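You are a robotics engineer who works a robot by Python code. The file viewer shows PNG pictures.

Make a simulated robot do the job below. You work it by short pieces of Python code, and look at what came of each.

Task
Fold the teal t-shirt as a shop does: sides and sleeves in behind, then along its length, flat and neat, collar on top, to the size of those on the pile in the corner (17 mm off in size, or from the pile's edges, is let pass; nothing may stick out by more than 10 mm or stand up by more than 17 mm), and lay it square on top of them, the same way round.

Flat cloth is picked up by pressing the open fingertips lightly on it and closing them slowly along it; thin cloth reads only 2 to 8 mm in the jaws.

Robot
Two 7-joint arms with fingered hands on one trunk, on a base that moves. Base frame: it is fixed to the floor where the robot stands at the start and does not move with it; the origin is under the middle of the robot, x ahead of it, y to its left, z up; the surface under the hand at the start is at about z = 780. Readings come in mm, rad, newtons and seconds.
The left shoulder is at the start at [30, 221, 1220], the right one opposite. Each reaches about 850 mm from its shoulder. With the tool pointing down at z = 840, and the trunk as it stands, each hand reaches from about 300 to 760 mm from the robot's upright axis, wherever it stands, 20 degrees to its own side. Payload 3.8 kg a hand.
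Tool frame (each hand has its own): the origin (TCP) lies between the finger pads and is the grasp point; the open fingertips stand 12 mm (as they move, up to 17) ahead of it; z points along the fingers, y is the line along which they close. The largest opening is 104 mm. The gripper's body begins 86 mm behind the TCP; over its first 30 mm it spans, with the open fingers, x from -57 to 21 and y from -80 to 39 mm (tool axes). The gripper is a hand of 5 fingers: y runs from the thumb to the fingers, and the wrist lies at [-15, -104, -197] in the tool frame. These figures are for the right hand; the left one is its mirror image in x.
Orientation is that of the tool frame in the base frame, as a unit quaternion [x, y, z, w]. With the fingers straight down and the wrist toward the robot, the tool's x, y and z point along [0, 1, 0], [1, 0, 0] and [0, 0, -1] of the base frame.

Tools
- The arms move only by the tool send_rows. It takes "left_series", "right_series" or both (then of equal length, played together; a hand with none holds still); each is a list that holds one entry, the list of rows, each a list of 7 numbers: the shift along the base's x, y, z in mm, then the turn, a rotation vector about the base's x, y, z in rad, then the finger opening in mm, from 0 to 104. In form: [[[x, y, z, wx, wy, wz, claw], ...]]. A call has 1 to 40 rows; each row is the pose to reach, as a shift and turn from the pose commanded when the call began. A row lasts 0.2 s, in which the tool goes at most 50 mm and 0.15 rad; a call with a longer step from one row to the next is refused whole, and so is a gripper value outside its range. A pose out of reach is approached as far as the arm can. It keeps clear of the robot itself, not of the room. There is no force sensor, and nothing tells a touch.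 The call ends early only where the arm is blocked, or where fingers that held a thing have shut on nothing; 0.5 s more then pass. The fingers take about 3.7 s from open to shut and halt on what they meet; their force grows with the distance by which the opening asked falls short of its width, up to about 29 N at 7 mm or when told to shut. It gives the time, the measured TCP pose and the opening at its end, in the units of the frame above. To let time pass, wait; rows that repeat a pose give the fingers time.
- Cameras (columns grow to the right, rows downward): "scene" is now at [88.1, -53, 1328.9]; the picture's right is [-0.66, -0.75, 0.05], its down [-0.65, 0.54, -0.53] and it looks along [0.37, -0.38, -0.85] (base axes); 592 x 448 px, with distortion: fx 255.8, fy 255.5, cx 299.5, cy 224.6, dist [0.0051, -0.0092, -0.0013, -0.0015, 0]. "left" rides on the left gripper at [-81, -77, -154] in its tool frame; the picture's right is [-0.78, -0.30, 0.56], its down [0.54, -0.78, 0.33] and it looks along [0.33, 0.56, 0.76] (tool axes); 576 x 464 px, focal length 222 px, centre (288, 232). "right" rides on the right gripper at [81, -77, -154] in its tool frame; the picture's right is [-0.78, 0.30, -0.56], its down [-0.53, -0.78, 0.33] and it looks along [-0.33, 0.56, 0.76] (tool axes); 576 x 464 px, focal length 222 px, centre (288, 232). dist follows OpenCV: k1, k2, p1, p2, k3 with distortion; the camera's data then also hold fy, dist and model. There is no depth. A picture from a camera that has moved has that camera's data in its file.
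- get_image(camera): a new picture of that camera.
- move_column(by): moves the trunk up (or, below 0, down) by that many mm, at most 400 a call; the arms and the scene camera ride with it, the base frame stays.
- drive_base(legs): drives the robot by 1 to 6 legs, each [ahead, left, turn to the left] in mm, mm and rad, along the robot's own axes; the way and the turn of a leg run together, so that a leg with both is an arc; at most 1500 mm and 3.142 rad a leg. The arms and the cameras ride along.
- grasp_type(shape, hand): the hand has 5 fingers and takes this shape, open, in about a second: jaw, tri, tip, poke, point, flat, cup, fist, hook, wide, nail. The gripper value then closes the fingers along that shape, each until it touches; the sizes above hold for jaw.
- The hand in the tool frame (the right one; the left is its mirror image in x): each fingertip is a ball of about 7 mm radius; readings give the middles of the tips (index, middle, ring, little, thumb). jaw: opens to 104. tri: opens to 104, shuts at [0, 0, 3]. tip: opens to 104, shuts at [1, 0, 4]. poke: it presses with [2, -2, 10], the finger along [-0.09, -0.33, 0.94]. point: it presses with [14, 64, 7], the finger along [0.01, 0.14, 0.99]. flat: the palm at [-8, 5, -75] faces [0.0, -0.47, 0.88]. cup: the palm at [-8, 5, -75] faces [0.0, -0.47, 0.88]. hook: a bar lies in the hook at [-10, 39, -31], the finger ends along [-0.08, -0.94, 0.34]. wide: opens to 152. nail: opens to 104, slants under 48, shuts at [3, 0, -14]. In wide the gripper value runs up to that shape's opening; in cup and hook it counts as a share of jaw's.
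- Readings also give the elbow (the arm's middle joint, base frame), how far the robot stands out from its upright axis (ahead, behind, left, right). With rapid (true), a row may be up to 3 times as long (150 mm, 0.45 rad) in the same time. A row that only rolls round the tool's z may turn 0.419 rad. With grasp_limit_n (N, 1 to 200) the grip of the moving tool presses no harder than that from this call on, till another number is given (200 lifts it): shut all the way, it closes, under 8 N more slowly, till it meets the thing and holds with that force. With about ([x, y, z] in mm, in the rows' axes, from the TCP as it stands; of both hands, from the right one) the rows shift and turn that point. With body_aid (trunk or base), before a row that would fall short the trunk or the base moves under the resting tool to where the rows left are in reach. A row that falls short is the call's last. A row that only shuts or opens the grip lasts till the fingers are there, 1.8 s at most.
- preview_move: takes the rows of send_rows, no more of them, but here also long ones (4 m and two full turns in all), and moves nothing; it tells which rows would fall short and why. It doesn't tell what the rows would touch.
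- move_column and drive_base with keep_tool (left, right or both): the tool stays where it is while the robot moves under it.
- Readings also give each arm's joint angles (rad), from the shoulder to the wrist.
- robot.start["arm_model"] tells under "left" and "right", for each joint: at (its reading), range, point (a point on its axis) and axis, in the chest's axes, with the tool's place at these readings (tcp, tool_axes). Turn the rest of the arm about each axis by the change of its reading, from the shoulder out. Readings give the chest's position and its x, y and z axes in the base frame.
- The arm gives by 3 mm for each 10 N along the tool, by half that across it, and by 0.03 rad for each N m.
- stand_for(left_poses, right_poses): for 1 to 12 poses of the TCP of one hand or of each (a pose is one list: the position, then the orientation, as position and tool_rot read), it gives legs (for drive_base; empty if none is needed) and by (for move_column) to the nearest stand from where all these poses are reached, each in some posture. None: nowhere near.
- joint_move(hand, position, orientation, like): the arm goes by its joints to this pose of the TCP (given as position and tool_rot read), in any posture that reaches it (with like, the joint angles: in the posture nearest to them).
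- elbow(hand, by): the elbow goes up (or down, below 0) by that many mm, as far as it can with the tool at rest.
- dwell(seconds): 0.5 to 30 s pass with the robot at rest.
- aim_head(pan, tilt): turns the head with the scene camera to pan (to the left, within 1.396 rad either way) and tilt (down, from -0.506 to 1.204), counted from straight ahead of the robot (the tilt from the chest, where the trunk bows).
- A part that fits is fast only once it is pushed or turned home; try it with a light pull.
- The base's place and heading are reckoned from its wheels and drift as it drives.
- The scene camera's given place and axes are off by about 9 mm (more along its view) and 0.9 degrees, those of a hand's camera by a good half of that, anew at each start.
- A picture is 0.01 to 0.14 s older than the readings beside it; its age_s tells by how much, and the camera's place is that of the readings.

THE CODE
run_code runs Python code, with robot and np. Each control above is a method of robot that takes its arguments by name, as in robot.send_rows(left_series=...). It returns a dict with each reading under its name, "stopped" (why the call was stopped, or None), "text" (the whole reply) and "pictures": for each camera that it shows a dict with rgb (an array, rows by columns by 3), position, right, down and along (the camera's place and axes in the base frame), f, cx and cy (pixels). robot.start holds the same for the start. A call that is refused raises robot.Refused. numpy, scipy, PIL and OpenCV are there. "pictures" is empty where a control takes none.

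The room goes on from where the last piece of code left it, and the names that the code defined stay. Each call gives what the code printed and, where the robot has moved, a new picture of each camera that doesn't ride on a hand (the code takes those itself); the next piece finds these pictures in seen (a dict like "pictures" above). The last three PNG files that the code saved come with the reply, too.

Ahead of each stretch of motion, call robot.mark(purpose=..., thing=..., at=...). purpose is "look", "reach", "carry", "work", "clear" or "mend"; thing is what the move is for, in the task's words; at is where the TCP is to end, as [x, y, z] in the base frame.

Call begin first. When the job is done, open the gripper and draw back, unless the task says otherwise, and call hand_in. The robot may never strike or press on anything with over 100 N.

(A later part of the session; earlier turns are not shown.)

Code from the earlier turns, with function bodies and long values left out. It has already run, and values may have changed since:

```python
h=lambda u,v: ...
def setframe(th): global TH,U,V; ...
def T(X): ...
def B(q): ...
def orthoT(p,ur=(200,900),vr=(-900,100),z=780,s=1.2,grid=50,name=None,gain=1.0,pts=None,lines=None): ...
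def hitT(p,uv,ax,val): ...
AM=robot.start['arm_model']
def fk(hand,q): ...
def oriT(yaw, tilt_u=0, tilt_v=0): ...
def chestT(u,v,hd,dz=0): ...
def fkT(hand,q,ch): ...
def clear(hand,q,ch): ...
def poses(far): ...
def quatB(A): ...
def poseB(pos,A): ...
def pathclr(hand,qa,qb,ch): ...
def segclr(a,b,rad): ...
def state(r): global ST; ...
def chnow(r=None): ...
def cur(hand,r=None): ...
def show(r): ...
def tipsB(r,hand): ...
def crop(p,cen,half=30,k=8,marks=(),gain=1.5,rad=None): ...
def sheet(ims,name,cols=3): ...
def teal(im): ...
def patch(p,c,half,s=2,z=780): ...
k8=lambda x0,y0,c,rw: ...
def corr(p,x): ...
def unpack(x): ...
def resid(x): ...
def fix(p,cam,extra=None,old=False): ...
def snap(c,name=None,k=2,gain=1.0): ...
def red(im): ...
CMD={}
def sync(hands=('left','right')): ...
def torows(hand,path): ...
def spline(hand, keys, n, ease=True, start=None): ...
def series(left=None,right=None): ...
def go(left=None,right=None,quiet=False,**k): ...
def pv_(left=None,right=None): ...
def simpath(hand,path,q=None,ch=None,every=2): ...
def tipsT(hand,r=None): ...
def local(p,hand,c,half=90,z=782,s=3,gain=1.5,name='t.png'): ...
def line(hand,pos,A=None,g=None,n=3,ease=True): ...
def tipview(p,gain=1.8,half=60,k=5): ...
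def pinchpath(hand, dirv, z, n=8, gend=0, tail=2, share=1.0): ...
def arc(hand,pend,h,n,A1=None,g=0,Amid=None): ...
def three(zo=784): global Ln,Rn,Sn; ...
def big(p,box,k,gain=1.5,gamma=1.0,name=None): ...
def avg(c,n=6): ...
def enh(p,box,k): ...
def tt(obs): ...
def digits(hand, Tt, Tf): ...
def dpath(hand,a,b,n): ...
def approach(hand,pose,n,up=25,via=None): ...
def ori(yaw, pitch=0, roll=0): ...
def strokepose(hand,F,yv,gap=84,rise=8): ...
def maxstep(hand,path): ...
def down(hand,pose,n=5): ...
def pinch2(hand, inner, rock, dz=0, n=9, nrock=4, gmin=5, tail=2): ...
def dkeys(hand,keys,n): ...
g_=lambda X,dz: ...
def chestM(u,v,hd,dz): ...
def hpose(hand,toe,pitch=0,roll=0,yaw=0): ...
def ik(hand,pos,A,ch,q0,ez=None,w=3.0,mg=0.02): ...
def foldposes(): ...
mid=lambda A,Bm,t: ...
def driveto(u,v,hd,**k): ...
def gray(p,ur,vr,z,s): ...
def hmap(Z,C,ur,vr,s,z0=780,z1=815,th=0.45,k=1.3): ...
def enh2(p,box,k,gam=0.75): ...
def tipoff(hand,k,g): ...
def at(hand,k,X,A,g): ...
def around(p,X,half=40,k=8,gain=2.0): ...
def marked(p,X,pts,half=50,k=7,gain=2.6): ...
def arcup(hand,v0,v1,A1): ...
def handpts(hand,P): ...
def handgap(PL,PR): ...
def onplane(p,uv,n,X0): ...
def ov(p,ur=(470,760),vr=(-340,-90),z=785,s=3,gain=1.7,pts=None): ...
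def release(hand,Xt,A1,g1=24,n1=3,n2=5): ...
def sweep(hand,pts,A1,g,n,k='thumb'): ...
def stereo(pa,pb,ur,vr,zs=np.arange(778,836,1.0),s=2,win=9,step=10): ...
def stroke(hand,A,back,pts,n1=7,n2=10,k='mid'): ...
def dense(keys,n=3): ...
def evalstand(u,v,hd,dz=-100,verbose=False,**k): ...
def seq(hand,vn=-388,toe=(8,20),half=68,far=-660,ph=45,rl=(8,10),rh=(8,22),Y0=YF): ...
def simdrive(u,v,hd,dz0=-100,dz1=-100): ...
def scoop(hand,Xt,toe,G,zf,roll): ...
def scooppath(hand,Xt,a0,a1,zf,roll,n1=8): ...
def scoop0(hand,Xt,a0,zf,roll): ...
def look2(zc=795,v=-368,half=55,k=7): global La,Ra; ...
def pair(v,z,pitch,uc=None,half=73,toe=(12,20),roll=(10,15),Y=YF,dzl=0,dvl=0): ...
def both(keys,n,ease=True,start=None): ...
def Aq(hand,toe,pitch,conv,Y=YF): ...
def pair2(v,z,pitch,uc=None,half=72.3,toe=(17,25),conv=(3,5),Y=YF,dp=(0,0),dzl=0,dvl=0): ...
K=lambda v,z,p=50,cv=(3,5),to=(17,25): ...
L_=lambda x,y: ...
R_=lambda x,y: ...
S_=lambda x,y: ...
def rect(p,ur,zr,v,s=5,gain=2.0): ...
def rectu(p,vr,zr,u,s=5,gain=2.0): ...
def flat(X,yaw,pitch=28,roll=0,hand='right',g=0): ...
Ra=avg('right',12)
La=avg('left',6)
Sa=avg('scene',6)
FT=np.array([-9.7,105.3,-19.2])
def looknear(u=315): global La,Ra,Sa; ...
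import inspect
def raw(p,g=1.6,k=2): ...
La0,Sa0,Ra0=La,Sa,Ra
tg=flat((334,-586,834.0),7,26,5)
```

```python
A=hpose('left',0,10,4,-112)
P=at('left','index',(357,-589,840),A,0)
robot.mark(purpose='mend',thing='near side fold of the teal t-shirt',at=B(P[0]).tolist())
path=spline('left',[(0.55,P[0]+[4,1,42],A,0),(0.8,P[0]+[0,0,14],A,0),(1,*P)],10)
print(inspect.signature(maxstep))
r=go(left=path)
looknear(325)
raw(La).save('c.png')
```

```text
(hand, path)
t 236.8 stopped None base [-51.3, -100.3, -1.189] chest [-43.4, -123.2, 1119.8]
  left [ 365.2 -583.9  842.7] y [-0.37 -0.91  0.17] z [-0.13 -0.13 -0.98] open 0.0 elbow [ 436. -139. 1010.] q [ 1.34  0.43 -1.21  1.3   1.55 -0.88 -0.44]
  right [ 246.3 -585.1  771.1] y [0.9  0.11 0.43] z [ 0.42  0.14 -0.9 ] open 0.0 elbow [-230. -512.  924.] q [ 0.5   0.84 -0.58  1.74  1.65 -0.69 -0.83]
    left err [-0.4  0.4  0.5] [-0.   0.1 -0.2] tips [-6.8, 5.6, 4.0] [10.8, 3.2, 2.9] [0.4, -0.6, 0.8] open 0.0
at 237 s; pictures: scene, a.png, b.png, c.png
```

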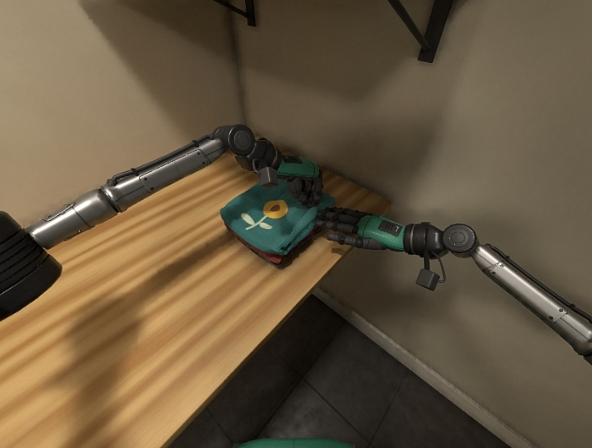

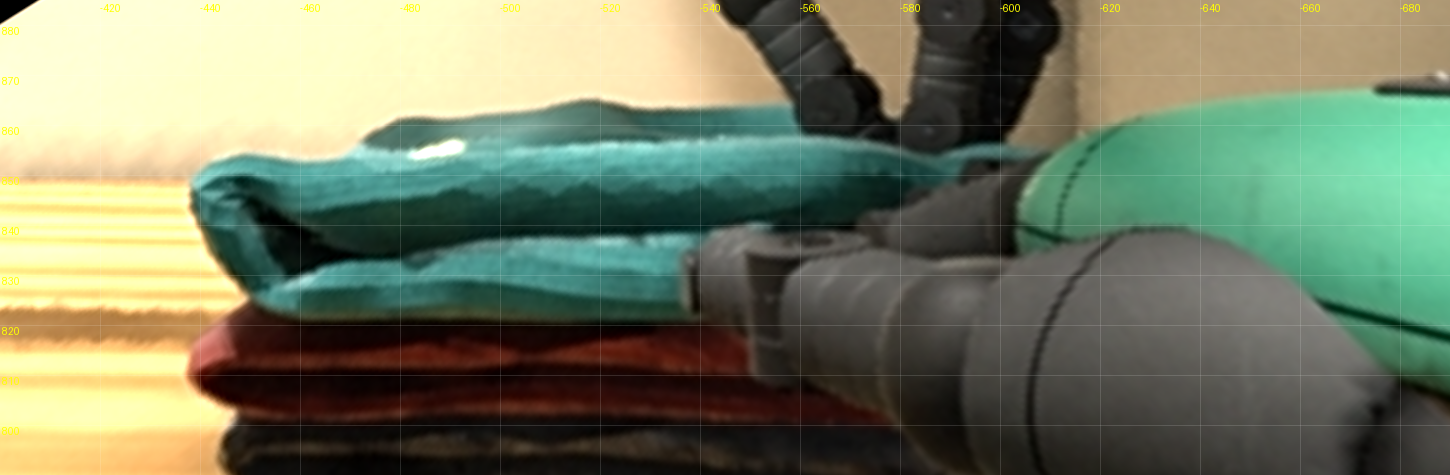

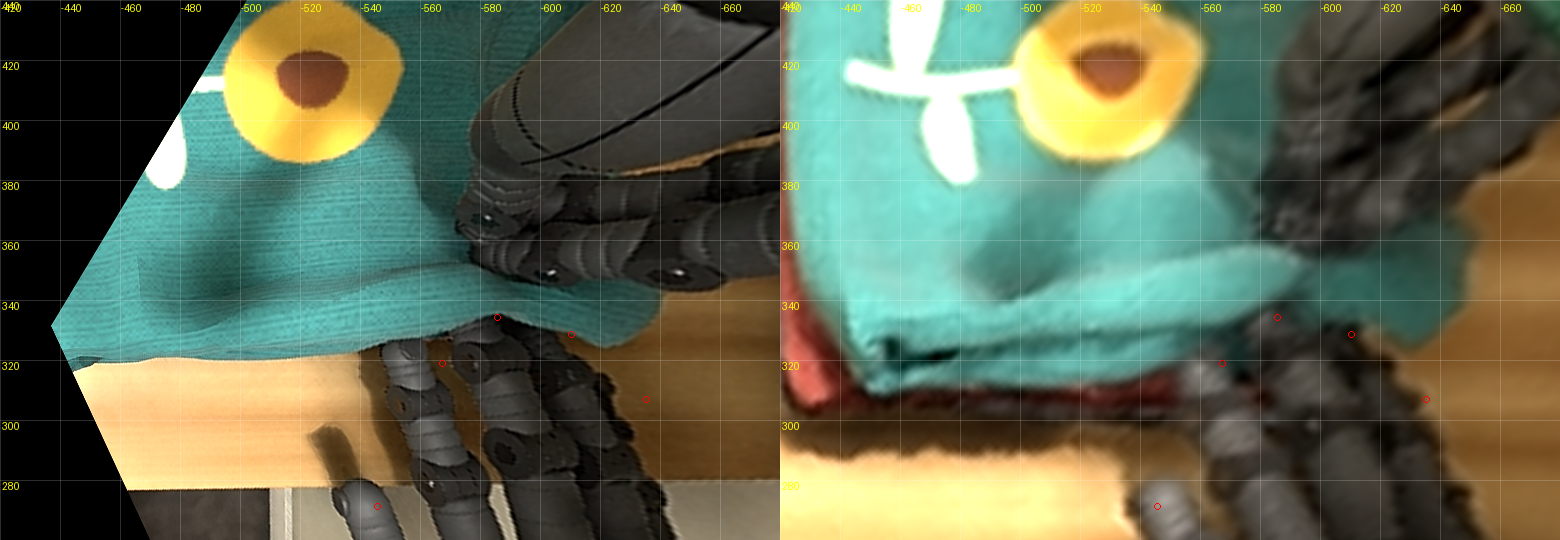

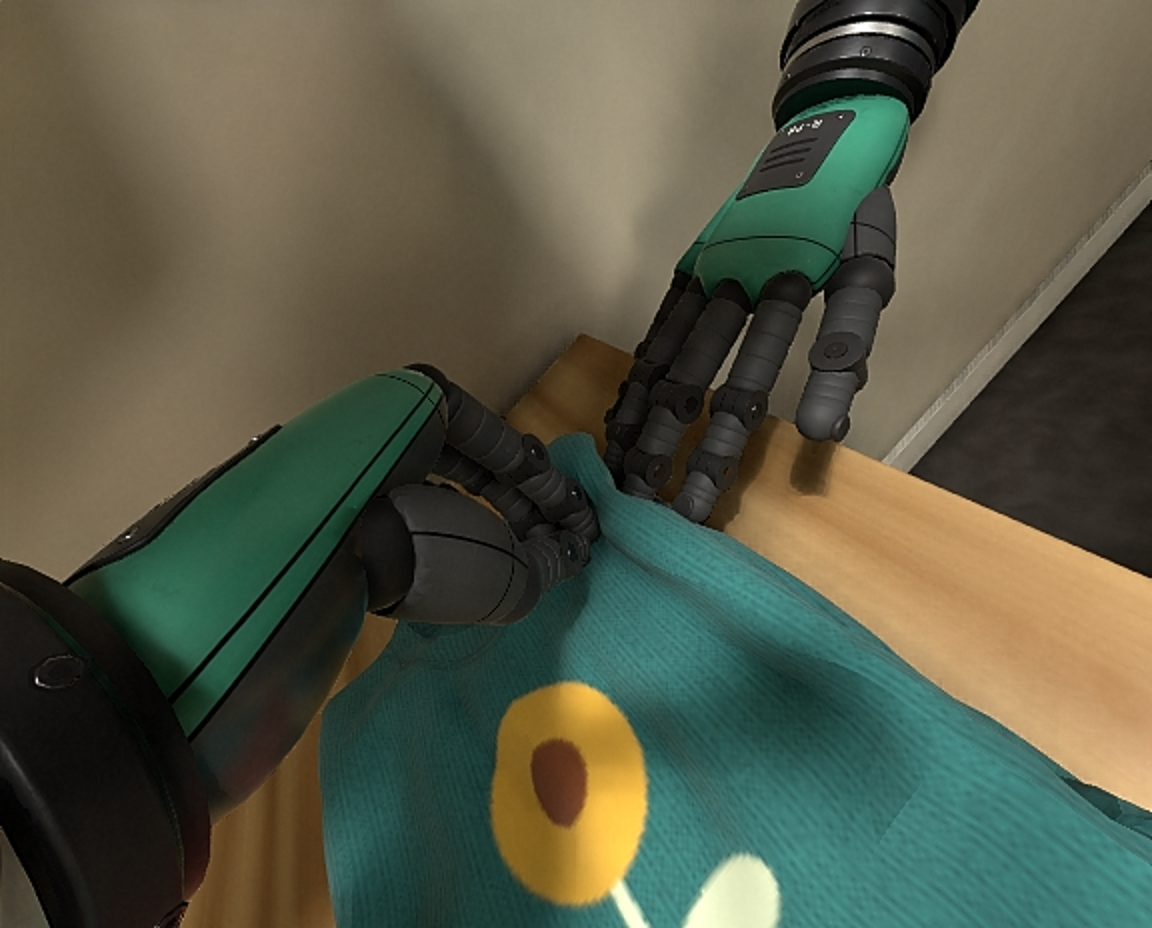

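```python
pl,Al,_=CMD['left']; pr,Ar,_=CMD['right']
tg=flat((296,-590,850),7,26,5)
robot.mark(purpose='mend',thing='near side fold of the teal t-shirt',at=B(tg[0]).tolist())
L=[(pl+[0,0,-2.5],Al,0),(pl+[0,0,-5],Al,0)]+[(pl+[0,0,-5],Al,0)]*6
R=[(pr,Ar,0)]*2+spline('right',[(0.65,pr+[-27,-3,1],Ar,0),(1,*tg)],6)
r=go(left=L,right=R)
looknear(322)
raw(La).save('c.png')
```

```text
t 238.8 stopped None base [-51.3, -100.3, -1.189] chest [-43.5, -123.1, 1119.8]
  left [ 365.8 -584.1  838.3] y [-0.37 -0.91  0.17] z [-0.13 -0.13 -0.98] open 0.0 elbow [ 435. -139. 1008.] q [ 1.33  0.42 -1.21  1.29  1.55 -0.88 -0.45]
  right [ 207.6 -588.9  787.6] y [0.89 0.11 0.43] z [ 0.42  0.14 -0.9 ] open 0.0 elbow [-266. -509.  943.] q [ 0.39  0.96 -0.48  1.84  1.75 -0.69 -0.86]
    left err [0.2 0.2 1.1] [-0.   0.1 -0.2] tips [-6.8, 5.6, 4.0] [10.8, 3.2, 2.9] [0.0, 0.7, 0.4] open 0.0
    right err [-1.   0.4  0.2] [-0.1  0.3  0. ] tips [10.4, 92.7, -21.5] [-9.7, 105.3, -19.2] [40.0, 56.7, -46.8] open 0.0
at 239 s; pictures: scene, a.png, b.png, c.png
```

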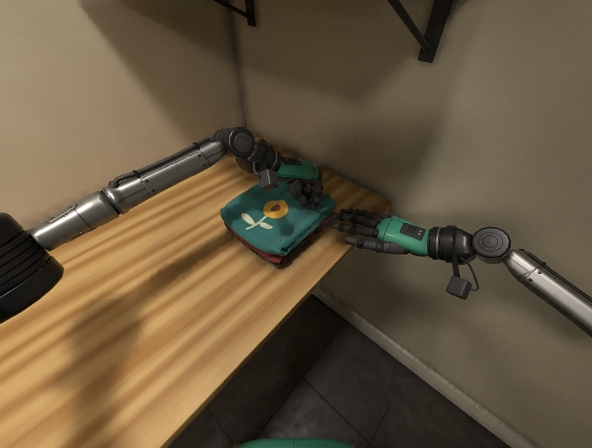

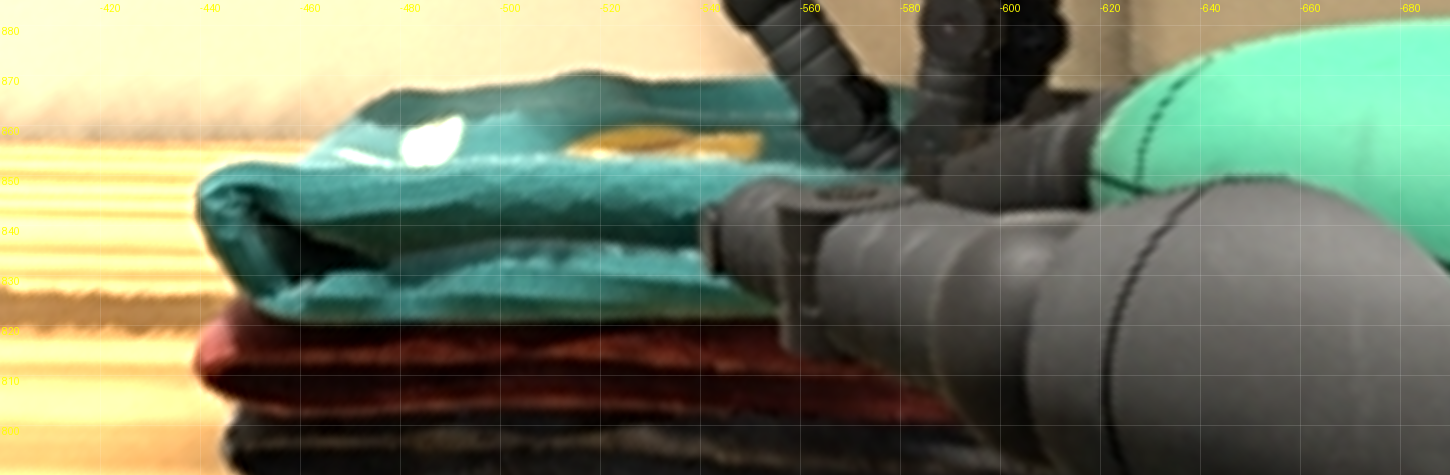

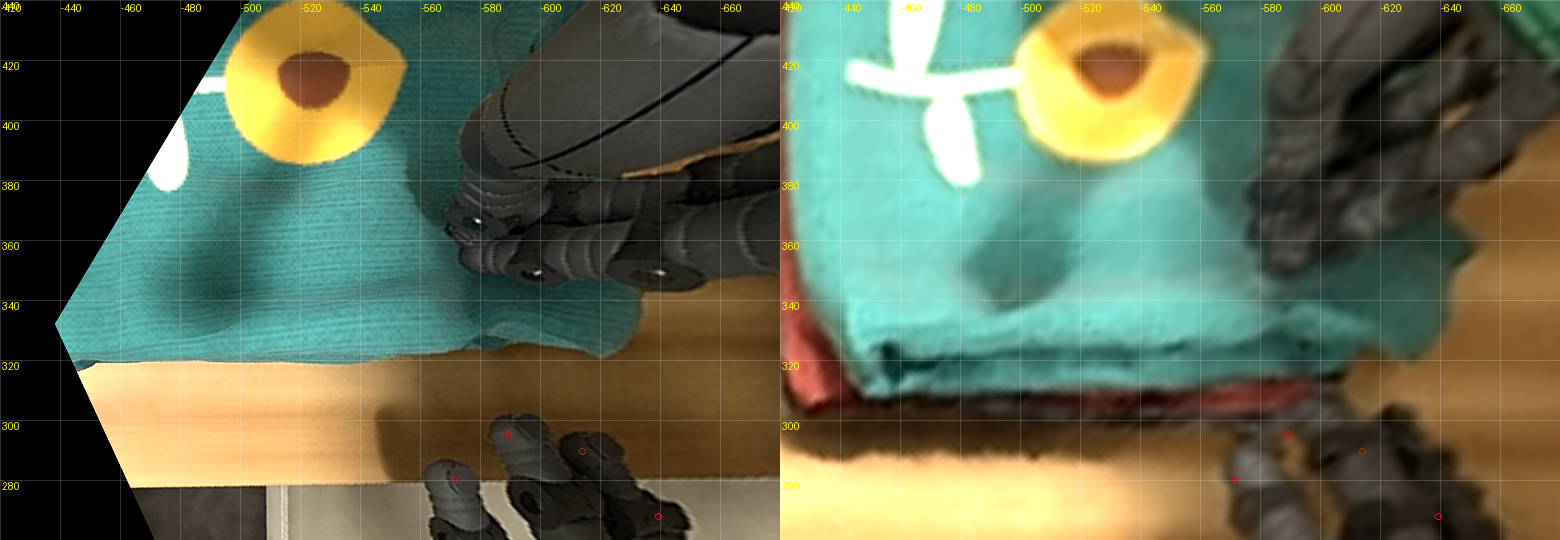

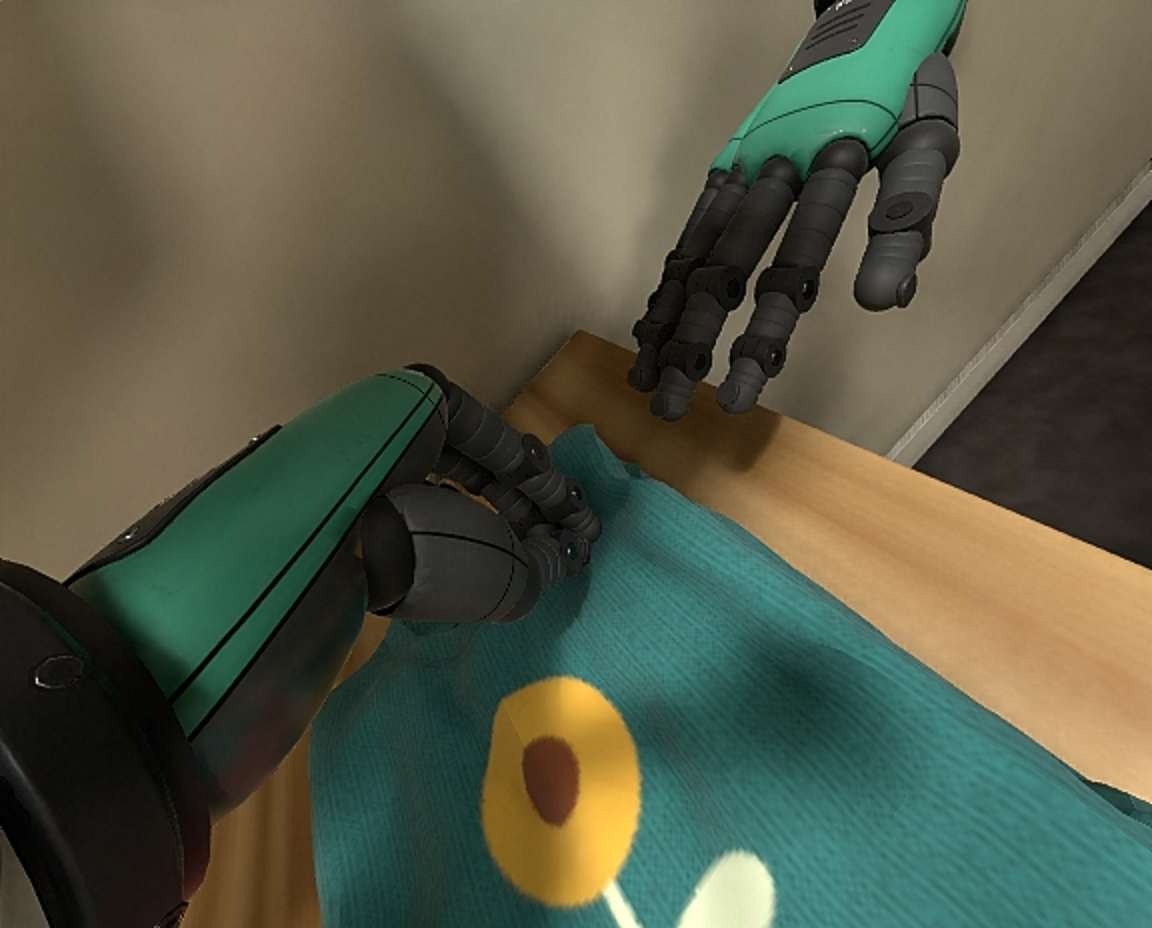

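```python
pl,Al,_=CMD['left']
Av=hpose('left',0,14,8,-118)
tgL=(np.array([515,-500,900.]),Av,0)
path=spline('left',[(0.25,pl+[0,0,22],Al,0),(0.5,pl+[25,14,52],Al,0),(1,*tgL)],10)
print(maxstep('left',path)); o=pv_(left=path)
if 'every row is in reach' in o['text']:
    robot.mark(purpose='mend',thing='far side fold of the teal t-shirt',at=B(tgL[0]).tolist())
    r=go(left=path)
    Ra=avg('right',8); La=avg('left',8); Sa=avg('scene',10)
    sheet([rectu(Ra,(-690,-400),(790,885),322,5,2.4)],'a.png',1)
    sheet([ov(La,z=845,ur=(280,540),vr=(-680,-400),s=3,gain=2.2),ov(Sa,z=840,ur=(280,540),vr=(-680,-400),s=3,gain=2.0)],'b.png',2)
    raw(La).save('c.png')
```

```text
(np.float64(33.0), 0.038)
every row is in reach
left fingertips at the last pose, as now bent (base frame): [[303.0, -645.0, 899.0], [317.0, -656.0, 897.0], [330.0, -667.0, 897.0], [342.0, -679.0, 907.0], [312.0, -646.0, 899.0]]
t 241.3 stopped None base [-51.3, -100.3, -1.189] chest [-43.2, -122.6, 1120.8]
  left [ 514.6 -499.8  900.7] y [-0.45 -0.86  0.24] z [-0.23 -0.15 -0.96] open 0.0 elbow [ 459. -103. 1034.] q [ 1.37  0.57 -0.97  1.    1.89 -1.27 -0.97]
  right [ 208.1 -589.2  787.1] y [0.9  0.11 0.43] z [ 0.42  0.14 -0.9 ] open 0.0 elbow [-265. -508.  944.] q [ 0.39  0.96 -0.48  1.84  1.75 -0.69 -0.86]
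    left err [-0.4  0.2  0.7] [-0.2 -0.2  0.1] tips [-6.8, 5.6, 4.0] [10.6, 4.1, 3.1] [0.0, -4.3, 2.4] open 0.0
at 241 s; pictures: scene, a.png, b.png, c.png
```

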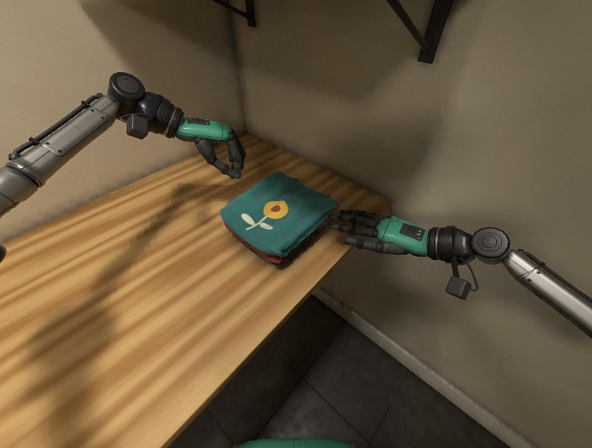

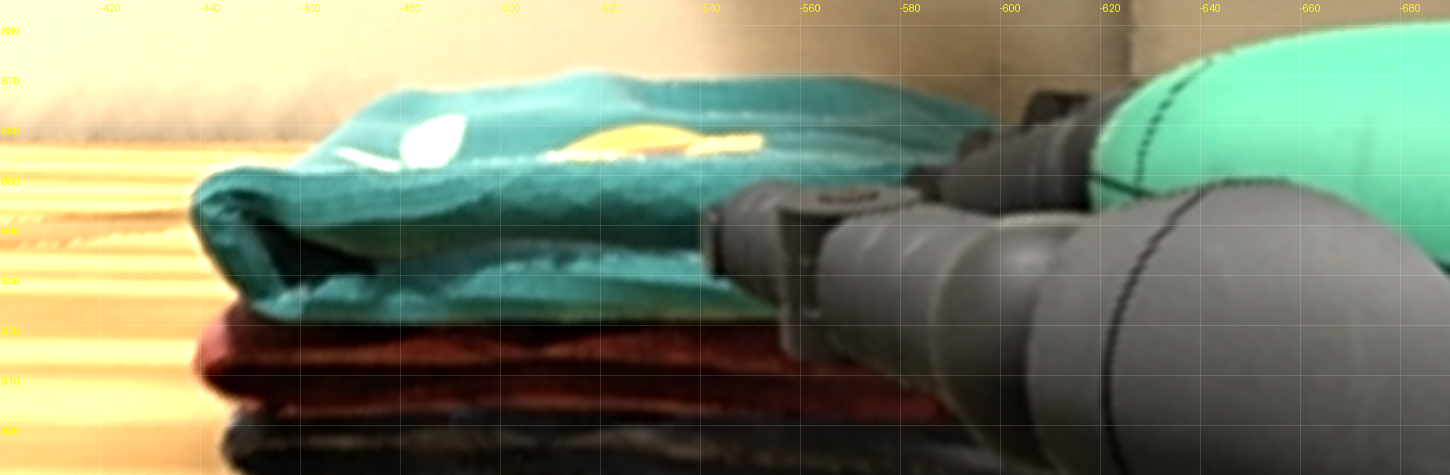

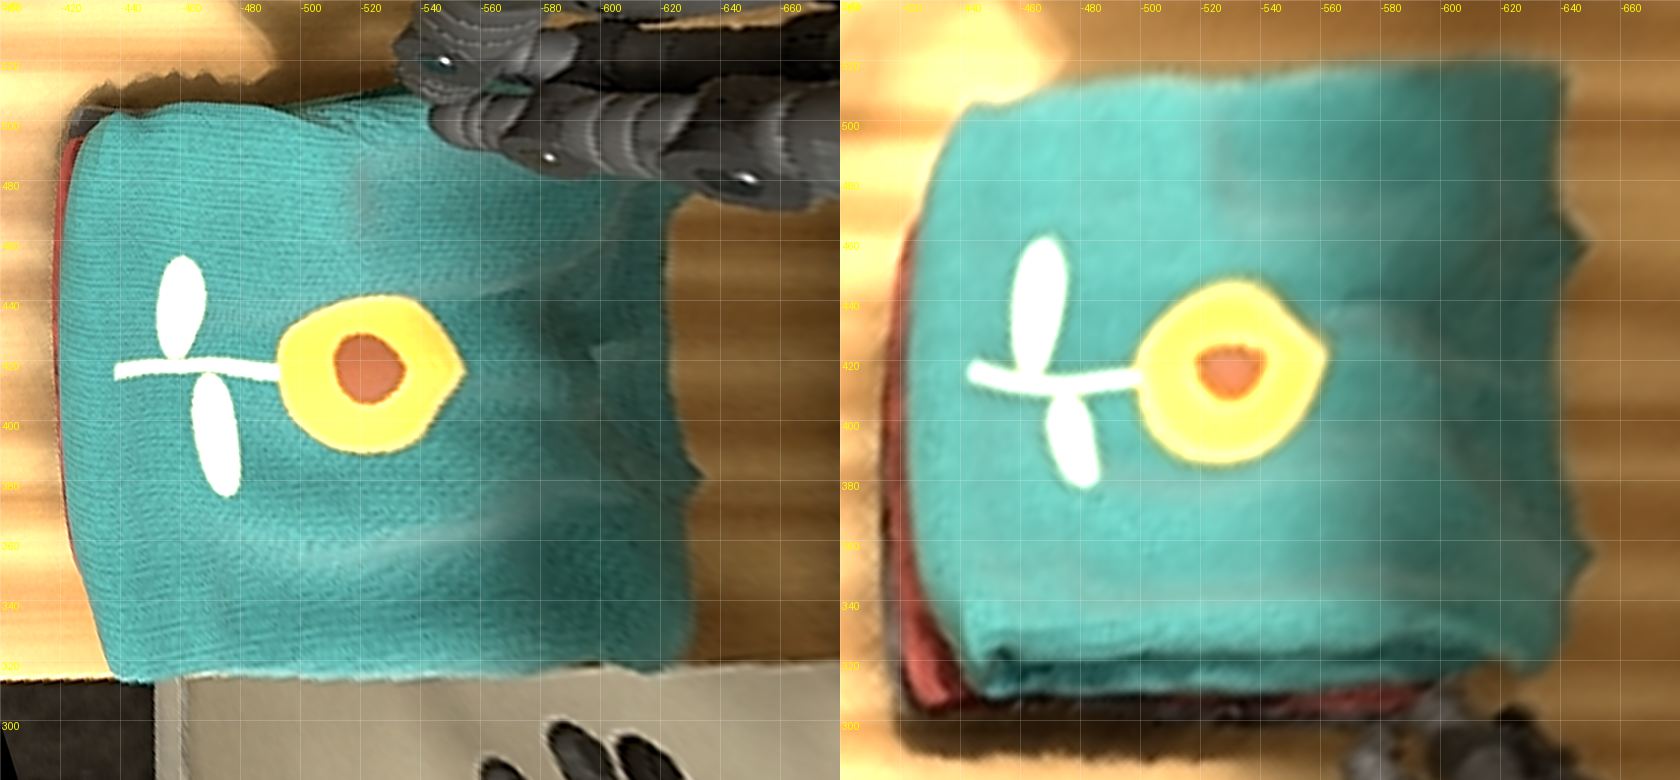

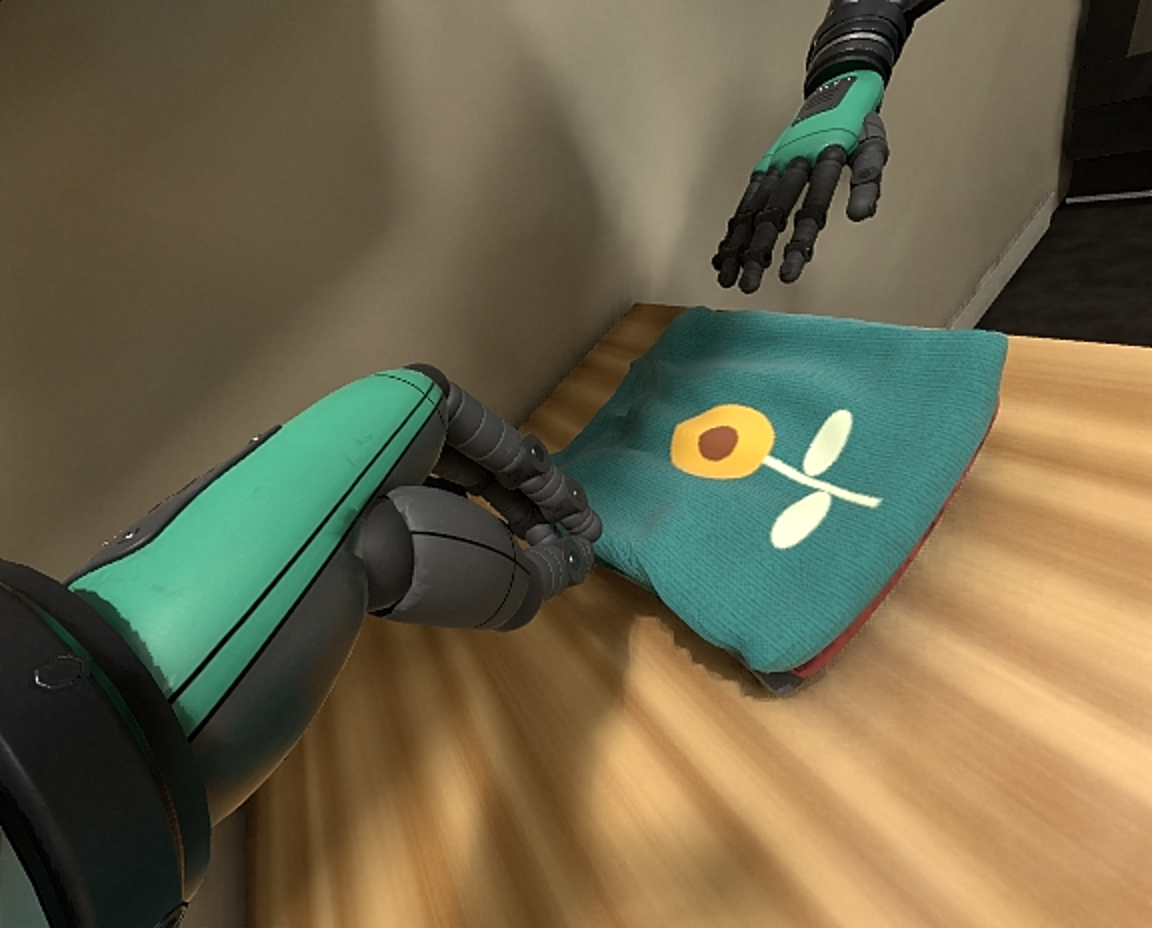

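```python
for st in [(-14,-215,-38),(-14,-235,-36)]:
    ch=chestM(*st,-100); print(st)
    qR=np.array(ST['right_joint angles']); qL=np.array(ST['left_joint angles'])
    for pos,(pi,ya) in [((345,-575,885),(8,-5)),((430,-585,885),(3,3)),((505,-585,885),(0,4)),((505,-585,845),(0,4)),((470,-585,845),(0,4)),((505,-540,845),(-5,4))]:
        qR,e,ea,pts=ik('right',np.array(pos,float),hpose('right',0,pi,0,ya),ch,qR); print(' R',pos,qR.round(2),round(e,1),round(ea,1),pts[3].round(),pts[5].round())
    for X,pi in [((520,-585,835),30),((520,-480,835),30)]:
        P=flat(X,3,pi,0); qR,e,ea,pts=ik('right',P[0],P[1],ch,qR); print(' Rflat',X,qR.round(2),round(e,1),round(ea,1),pts[3].round(),pts[5].round())
    for pos,(pi,ro,ya) in [((565,-500,900),(14,8,-108)),((620,-470,870),(14,0,-108)),((470,-585,838),(10,4,-112)),((600,-430,860),(20,0,-112))]:
        qL,e,ea,pts=ik('left',np.array(pos,float),hpose('left',0,pi,ro,ya),ch,qL); print(' L',pos,qL.round(2),round(e,1),round(ea,1),pts[3].round(),pts[5].round())
print(AM['left']['range'],AM['right']['range'])
```

```text
(-14, -215, -38)
 R (345, -575, 885) [ 0.73  0.58 -0.6   2.13  0.66 -1.37  0.32] 0.0 0.0 [ -71. -637.  910.] [ 213. -579. 1066.]
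 R (430, -585, 885) [ 0.99  0.35 -0.69  1.69  0.77 -1.38  0.08] 0.0 0.0 [  19. -627.  936.] [ 316. -606. 1077.]
 R (505, -585, 885) [ 1.19  0.13 -0.74  1.26  0.76 -1.32 -0.02] 0.0 0.0 [  90. -601.  975.] [ 402. -607. 1082.]
 R (505, -585, 845) [ 1.13  0.14 -0.76  1.24  0.74 -1.25 -0.04] 0.0 0.0 [  83. -596.  960.] [ 402. -607. 1042.]
 R (470, -585, 845) [ 1.05  0.24 -0.75  1.43  0.74 -1.3   0.  ] 0.0 0.0 [  53. -609.  943.] [ 367. -607. 1042.]
 R (505, -540, 845) [ 1.16  0.05 -0.82  1.22  0.7  -1.34  0.05] 0.0 0.0 [ 102. -579.  966.] [ 419. -561. 1051.]
 Rflat (520, -585, 835) [ 0.55  0.46 -0.68  1.69  0.68 -0.52 -0.1 ] 0.0 0.0 [ -79. -589.  869.] [ 250. -604.  884.]
 Rflat (520, -480, 835) [ 0.36  0.24 -0.68  1.83  0.28 -0.64  0.03] 0.0 0.0 [ -75. -513.  833.] [ 250. -499.  884.]
 L (565, -500, 900) [ 1.35  0.6  -0.97  1.06  1.89 -1.26 -0.94] 0.0 0.0 [ 450. -114. 1030.] [ 651. -372. 1062.]
 L (620, -470, 870) [ 1.31  0.64 -0.95  0.98  1.88 -1.2  -1.13] 0.0 0.0 [ 449.  -98. 1023.] [ 680. -333. 1036.]
 L (470, -585, 838) [ 1.3   0.42 -1.11  1.15  1.7  -1.05 -0.8 ] 0.0 0.0 [ 431. -161. 1005.] [ 548. -469. 1013.]
 L (600, -430, 860) [ 1.15  0.77 -0.84  1.14  1.99 -1.22 -1.24] 0.0 0.0 [ 441.  -51. 1002.] [ 676. -282. 1010.]
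(-14, -235, -36)
 R (345, -575, 885) [ 0.69  0.58 -0.59  2.19  0.61 -1.41  0.37] 0.0 0.0 [ -64. -654.  904.] [ 213. -579. 1066.]
 R (430, -585, 885) [ 0.95  0.37 -0.67  1.76  0.73 -1.41  0.13] 0.0 0.0 [  25. -644.  928.] [ 316. -606. 1077.]
 R (505, -585, 885) [ 1.14  0.16 -0.73  1.35  0.72 -1.36  0.03] 0.0 0.0 [  94. -619.  965.] [ 402. -607. 1082.]
 R (505, -585, 845) [ 1.08  0.16 -0.75  1.33  0.7  -1.28  0.01] 0.0 0.0 [  86. -614.  950.] [ 402. -607. 1042.]
 R (470, -585, 845) [ 1.    0.26 -0.73  1.51  0.7  -1.33  0.05] 0.0 0.0 [  57. -627.  934.] [ 367. -607. 1042.]
 R (505, -540, 845) [ 1.12  0.08 -0.8   1.3   0.66 -1.37  0.1 ] 0.0 0.0 [ 106. -596.  956.] [ 419. -561. 1051.]
 Rflat (520, -585, 835) [ 0.48  0.47 -0.65  1.76  0.57 -0.54 -0.01] 0.0 0.0 [ -79. -604.  863.] [ 250. -604.  884.]
 Rflat (520, -480, 835) [ 0.31  0.23 -0.68  1.87  0.19 -0.66  0.09] 0.0 0.0 [ -74. -526.  830.] [ 250. -499.  884.]
 L (565, -500, 900) [ 1.35  0.6  -0.97  1.08  1.9  -1.27 -0.95] 0.0 0.0 [ 446. -117. 1028.] [ 651. -372. 1062.]
 L (620, -470, 870) [ 1.31  0.64 -0.95  0.99  1.88 -1.22 -1.15] 0.0 0.0 [ 445. -103. 1023.] [ 680. -333. 1036.]
 L (470, -585, 838) [ 1.29  0.43 -1.11  1.2   1.7  -1.06 -0.8 ] 0.0 0.0 [ 429. -162. 1003.] [ 548. -469. 1013.]
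 L (600, -430, 860) [ 1.15  0.76 -0.84  1.14  2.   -1.24 -1.26] 0.0 0.0 [ 435.  -58. 1001.] [ 676. -282. 1010.]
[[-1.15192, 2.96706], [-0.40143, 2.56563], [-2.56563, 2.56563], [0.03491, 2.51327], [-2.86234, 2.86234], [-2.00713, 2.00713], [-3.00197, 3.00197]] [[-1.15192, 2.96706], [-0.40143, 2.56563], [-2.56563, 2.56563], [0.03491, 2.51327], [-2.86234, 2.86234], [-2.00713, 2.00713], [-3.00197, 3.00197]]
at 241 s; pictures: none, as the robot has not moved
```

```python
raw(Sa,2.2).save('a.png'); raw(Ra,2.0).save('b.png')
for uv in [(425,61),(428,50),(252,26)]:
    print(uv,onplane(Sa,uv,(0,1,0),(0,-825,0)).round())
```

```text
(425, 61) [ 289. -825. 1100.]
(428, 50) [ 289. -825. 1118.]
(252, 26) [ 786. -825. 1099.]
at 241 s; pictures: a.png, b.png
```

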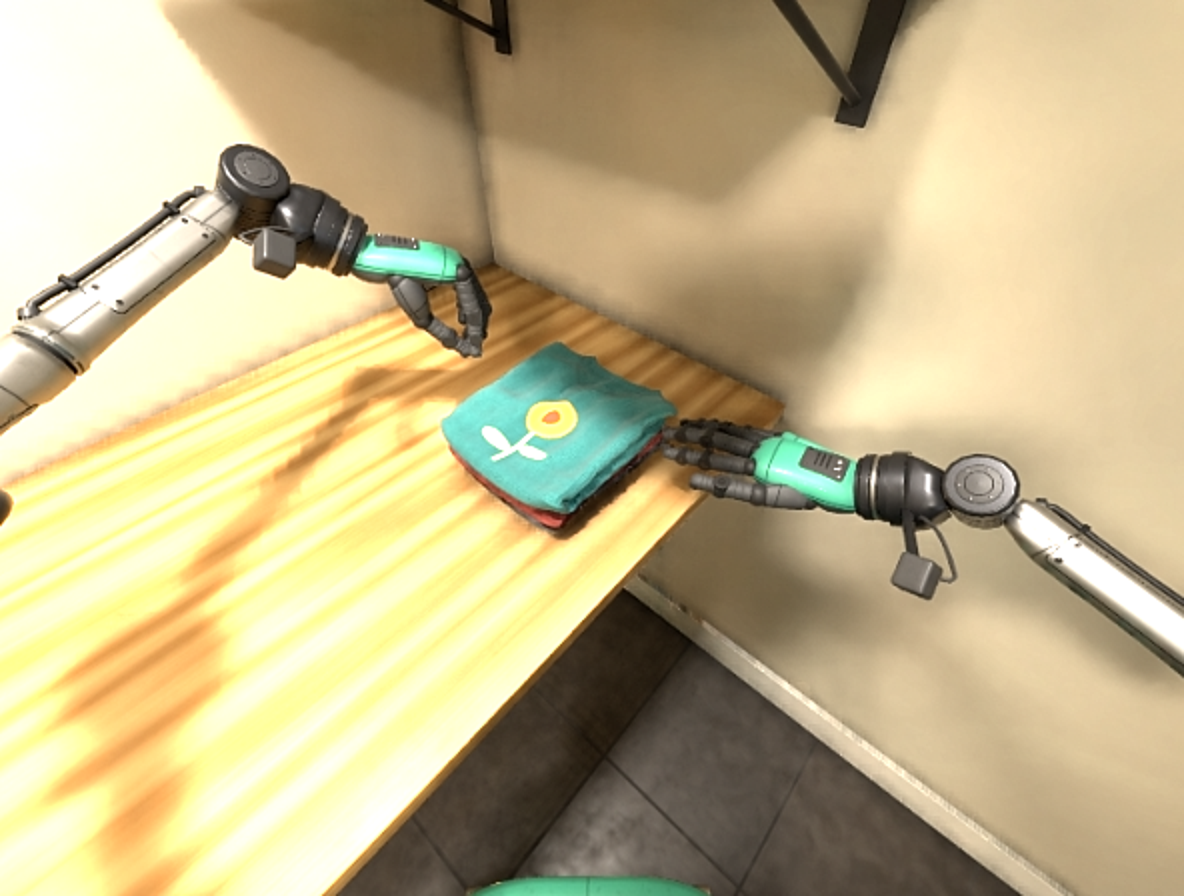

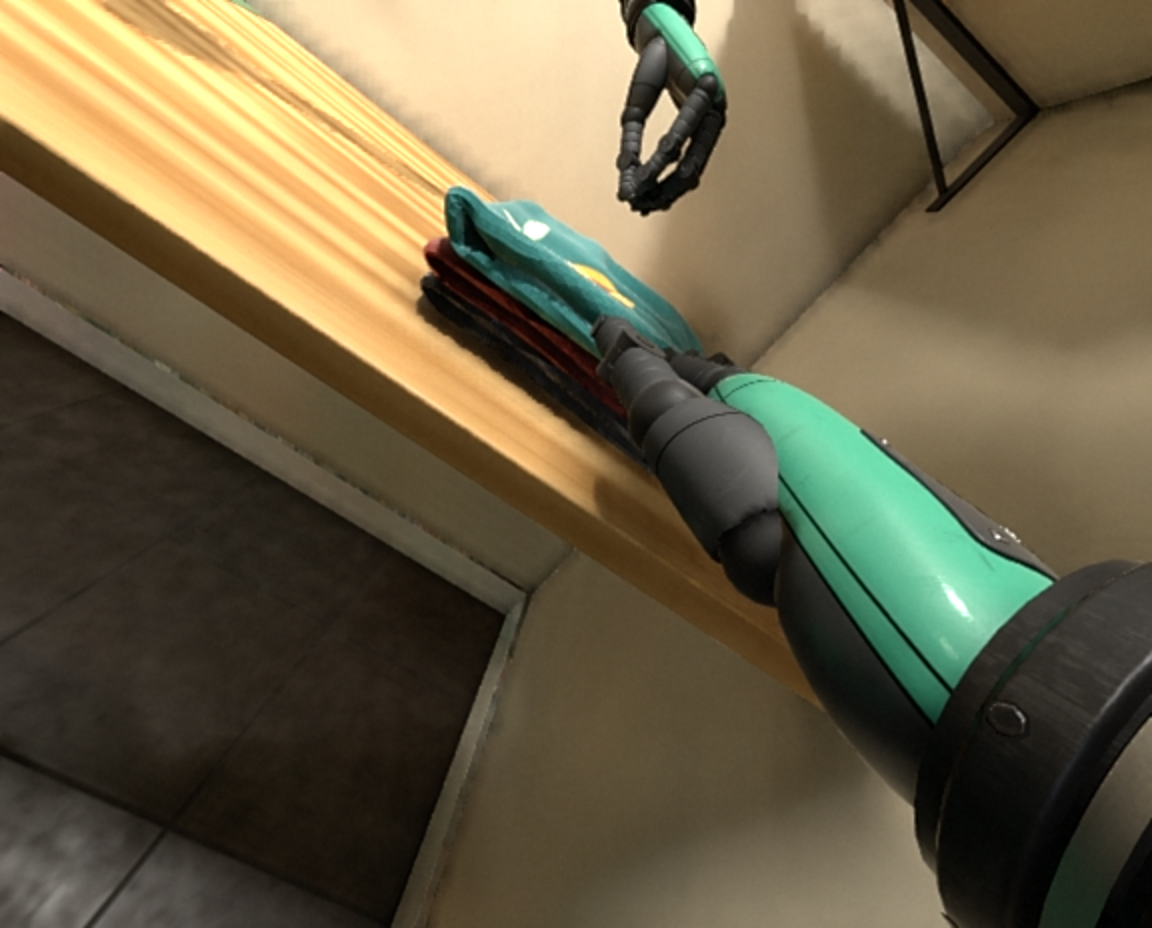

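```python
print(onplane(Sa,(395,0),(1,0,0),(289,0,0)).round())
pr,Ar,_=CMD['right']
A1=hpose('right',0,10,0,-5); tg=(np.array([335,-568,884.]),A1,0)
path=spline('right',[(0.4,pr+[15,3,52],hpose('right',0,22,3,4),0),(1,*tg)],8)
print(maxstep('right',path),[ (p+A@FT).round().tolist() for p,A,g in path], handgap(CMD['left'],tg))
o=pv_(right=path)
if 'every row is in reach' in o['text']:
    robot.mark(purpose='mend',thing='far side fold of the teal t-shirt',at=B(np.array([430,-590,884.])).tolist())
    r=go(right=path)
    r=robot.grasp_type(shape='hook',hand='right'); state(r); print(r['right_fingertips'],r['right_opening'])
    r=driveto(-14,-215,-38); state(r); sync()
    print(CMD['left'][0].round(),CMD['right'][0].round(),CMD['right'][2]); print(tipsT('right').round())
    Ra=avg('right',8); La=avg('left',8); Sa=avg('scene',10)
    raw(La).save('a.png'); raw(Ra).save('b.png'); raw(Sa).save('c.png')
```

```text
[ 289. -645. 1199.]
(np.float64(31.2), 0.071) [[298.0, -591.0, 861.0], [303.0, -591.0, 876.0], [311.0, -591.0, 891.0], [325.0, -591.0, 902.0], [350.0, -591.0, 911.0], [381.0, -590.0, 917.0], [411.0, -588.0, 920.0], [434.0, -586.0, 921.0]] 144.2237355286633
every row is in reach
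right fingertips at the last pose, as now bent (base frame): [[205.0, -676.0, 919.0], [207.0, -700.0, 921.0], [189.0, -717.0, 924.0], [157.0, -725.0, 929.0], [180.0, -632.0, 940.0]]
t 243.5 stopped None base [-51.3, -100.3, -1.189] chest [-43.6, -122.8, 1120.4]
  left [ 514.3 -500.   900.5] y [-0.46 -0.86  0.24] z [-0.23 -0.15 -0.96] open 0.0 elbow [ 459. -103. 1033.] q [ 1.37  0.57 -0.97  1.    1.89 -1.27 -0.96]
  right [ 334.4 -568.4  884.3] y [ 0.98 -0.09  0.17] z [ 0.17 -0.02 -0.99] open 0.0 elbow [-115. -553.  956.] q [ 1.    0.6  -0.8   1.82  0.92 -1.13  0.12]
    right err [-0.6 -0.4  0.3] [-0.3  0.2 -0.2] tips [11.0, 92.7, -20.9] [-9.7, 105.3, -19.2] [40.0, 56.7, -46.8] open 0.0
[[7.9, 35.8, -15.0], [-9.9, 39.4, -9.7], [-29.4, 36.5, -13.8], [-48.2, 24.2, -28.7], [51.3, 49.0, -43.0]] 40.0
t 246.1 stopped None base [-86.3, -199.0, -1.011] chest [-75.9, -219.4, 1120.1]
  left [ 573.4 -507.2  899.4] y [-0.3  -0.92  0.24] z [-0.2  -0.18 -0.96] open 0.0 elbow [ 450. -125. 1033.] q [ 1.37  0.57 -0.97  1.    1.89 -1.27 -0.96]
  right [ 408.  -604.9  883.4] y [0.98 0.08 0.17] z [ 0.17  0.01 -0.99] open 39.9 elbow [ -37. -668.  956.] q [ 1.    0.6  -0.79  1.82  0.92 -1.13  0.12]
base T [ -13.  -216.5    0. ] -37.93
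[ 573. -507.  899.] [ 408. -605.  883.] 39.9
[[ 436. -594.  906.]
 [ 444. -612.  900.]
 [ 438. -631.  904.]
 [ 428. -651.  916.]
 [ 444. -553.  933.]]
at 246 s; pictures: scene, a.png, b.png, c.png
```

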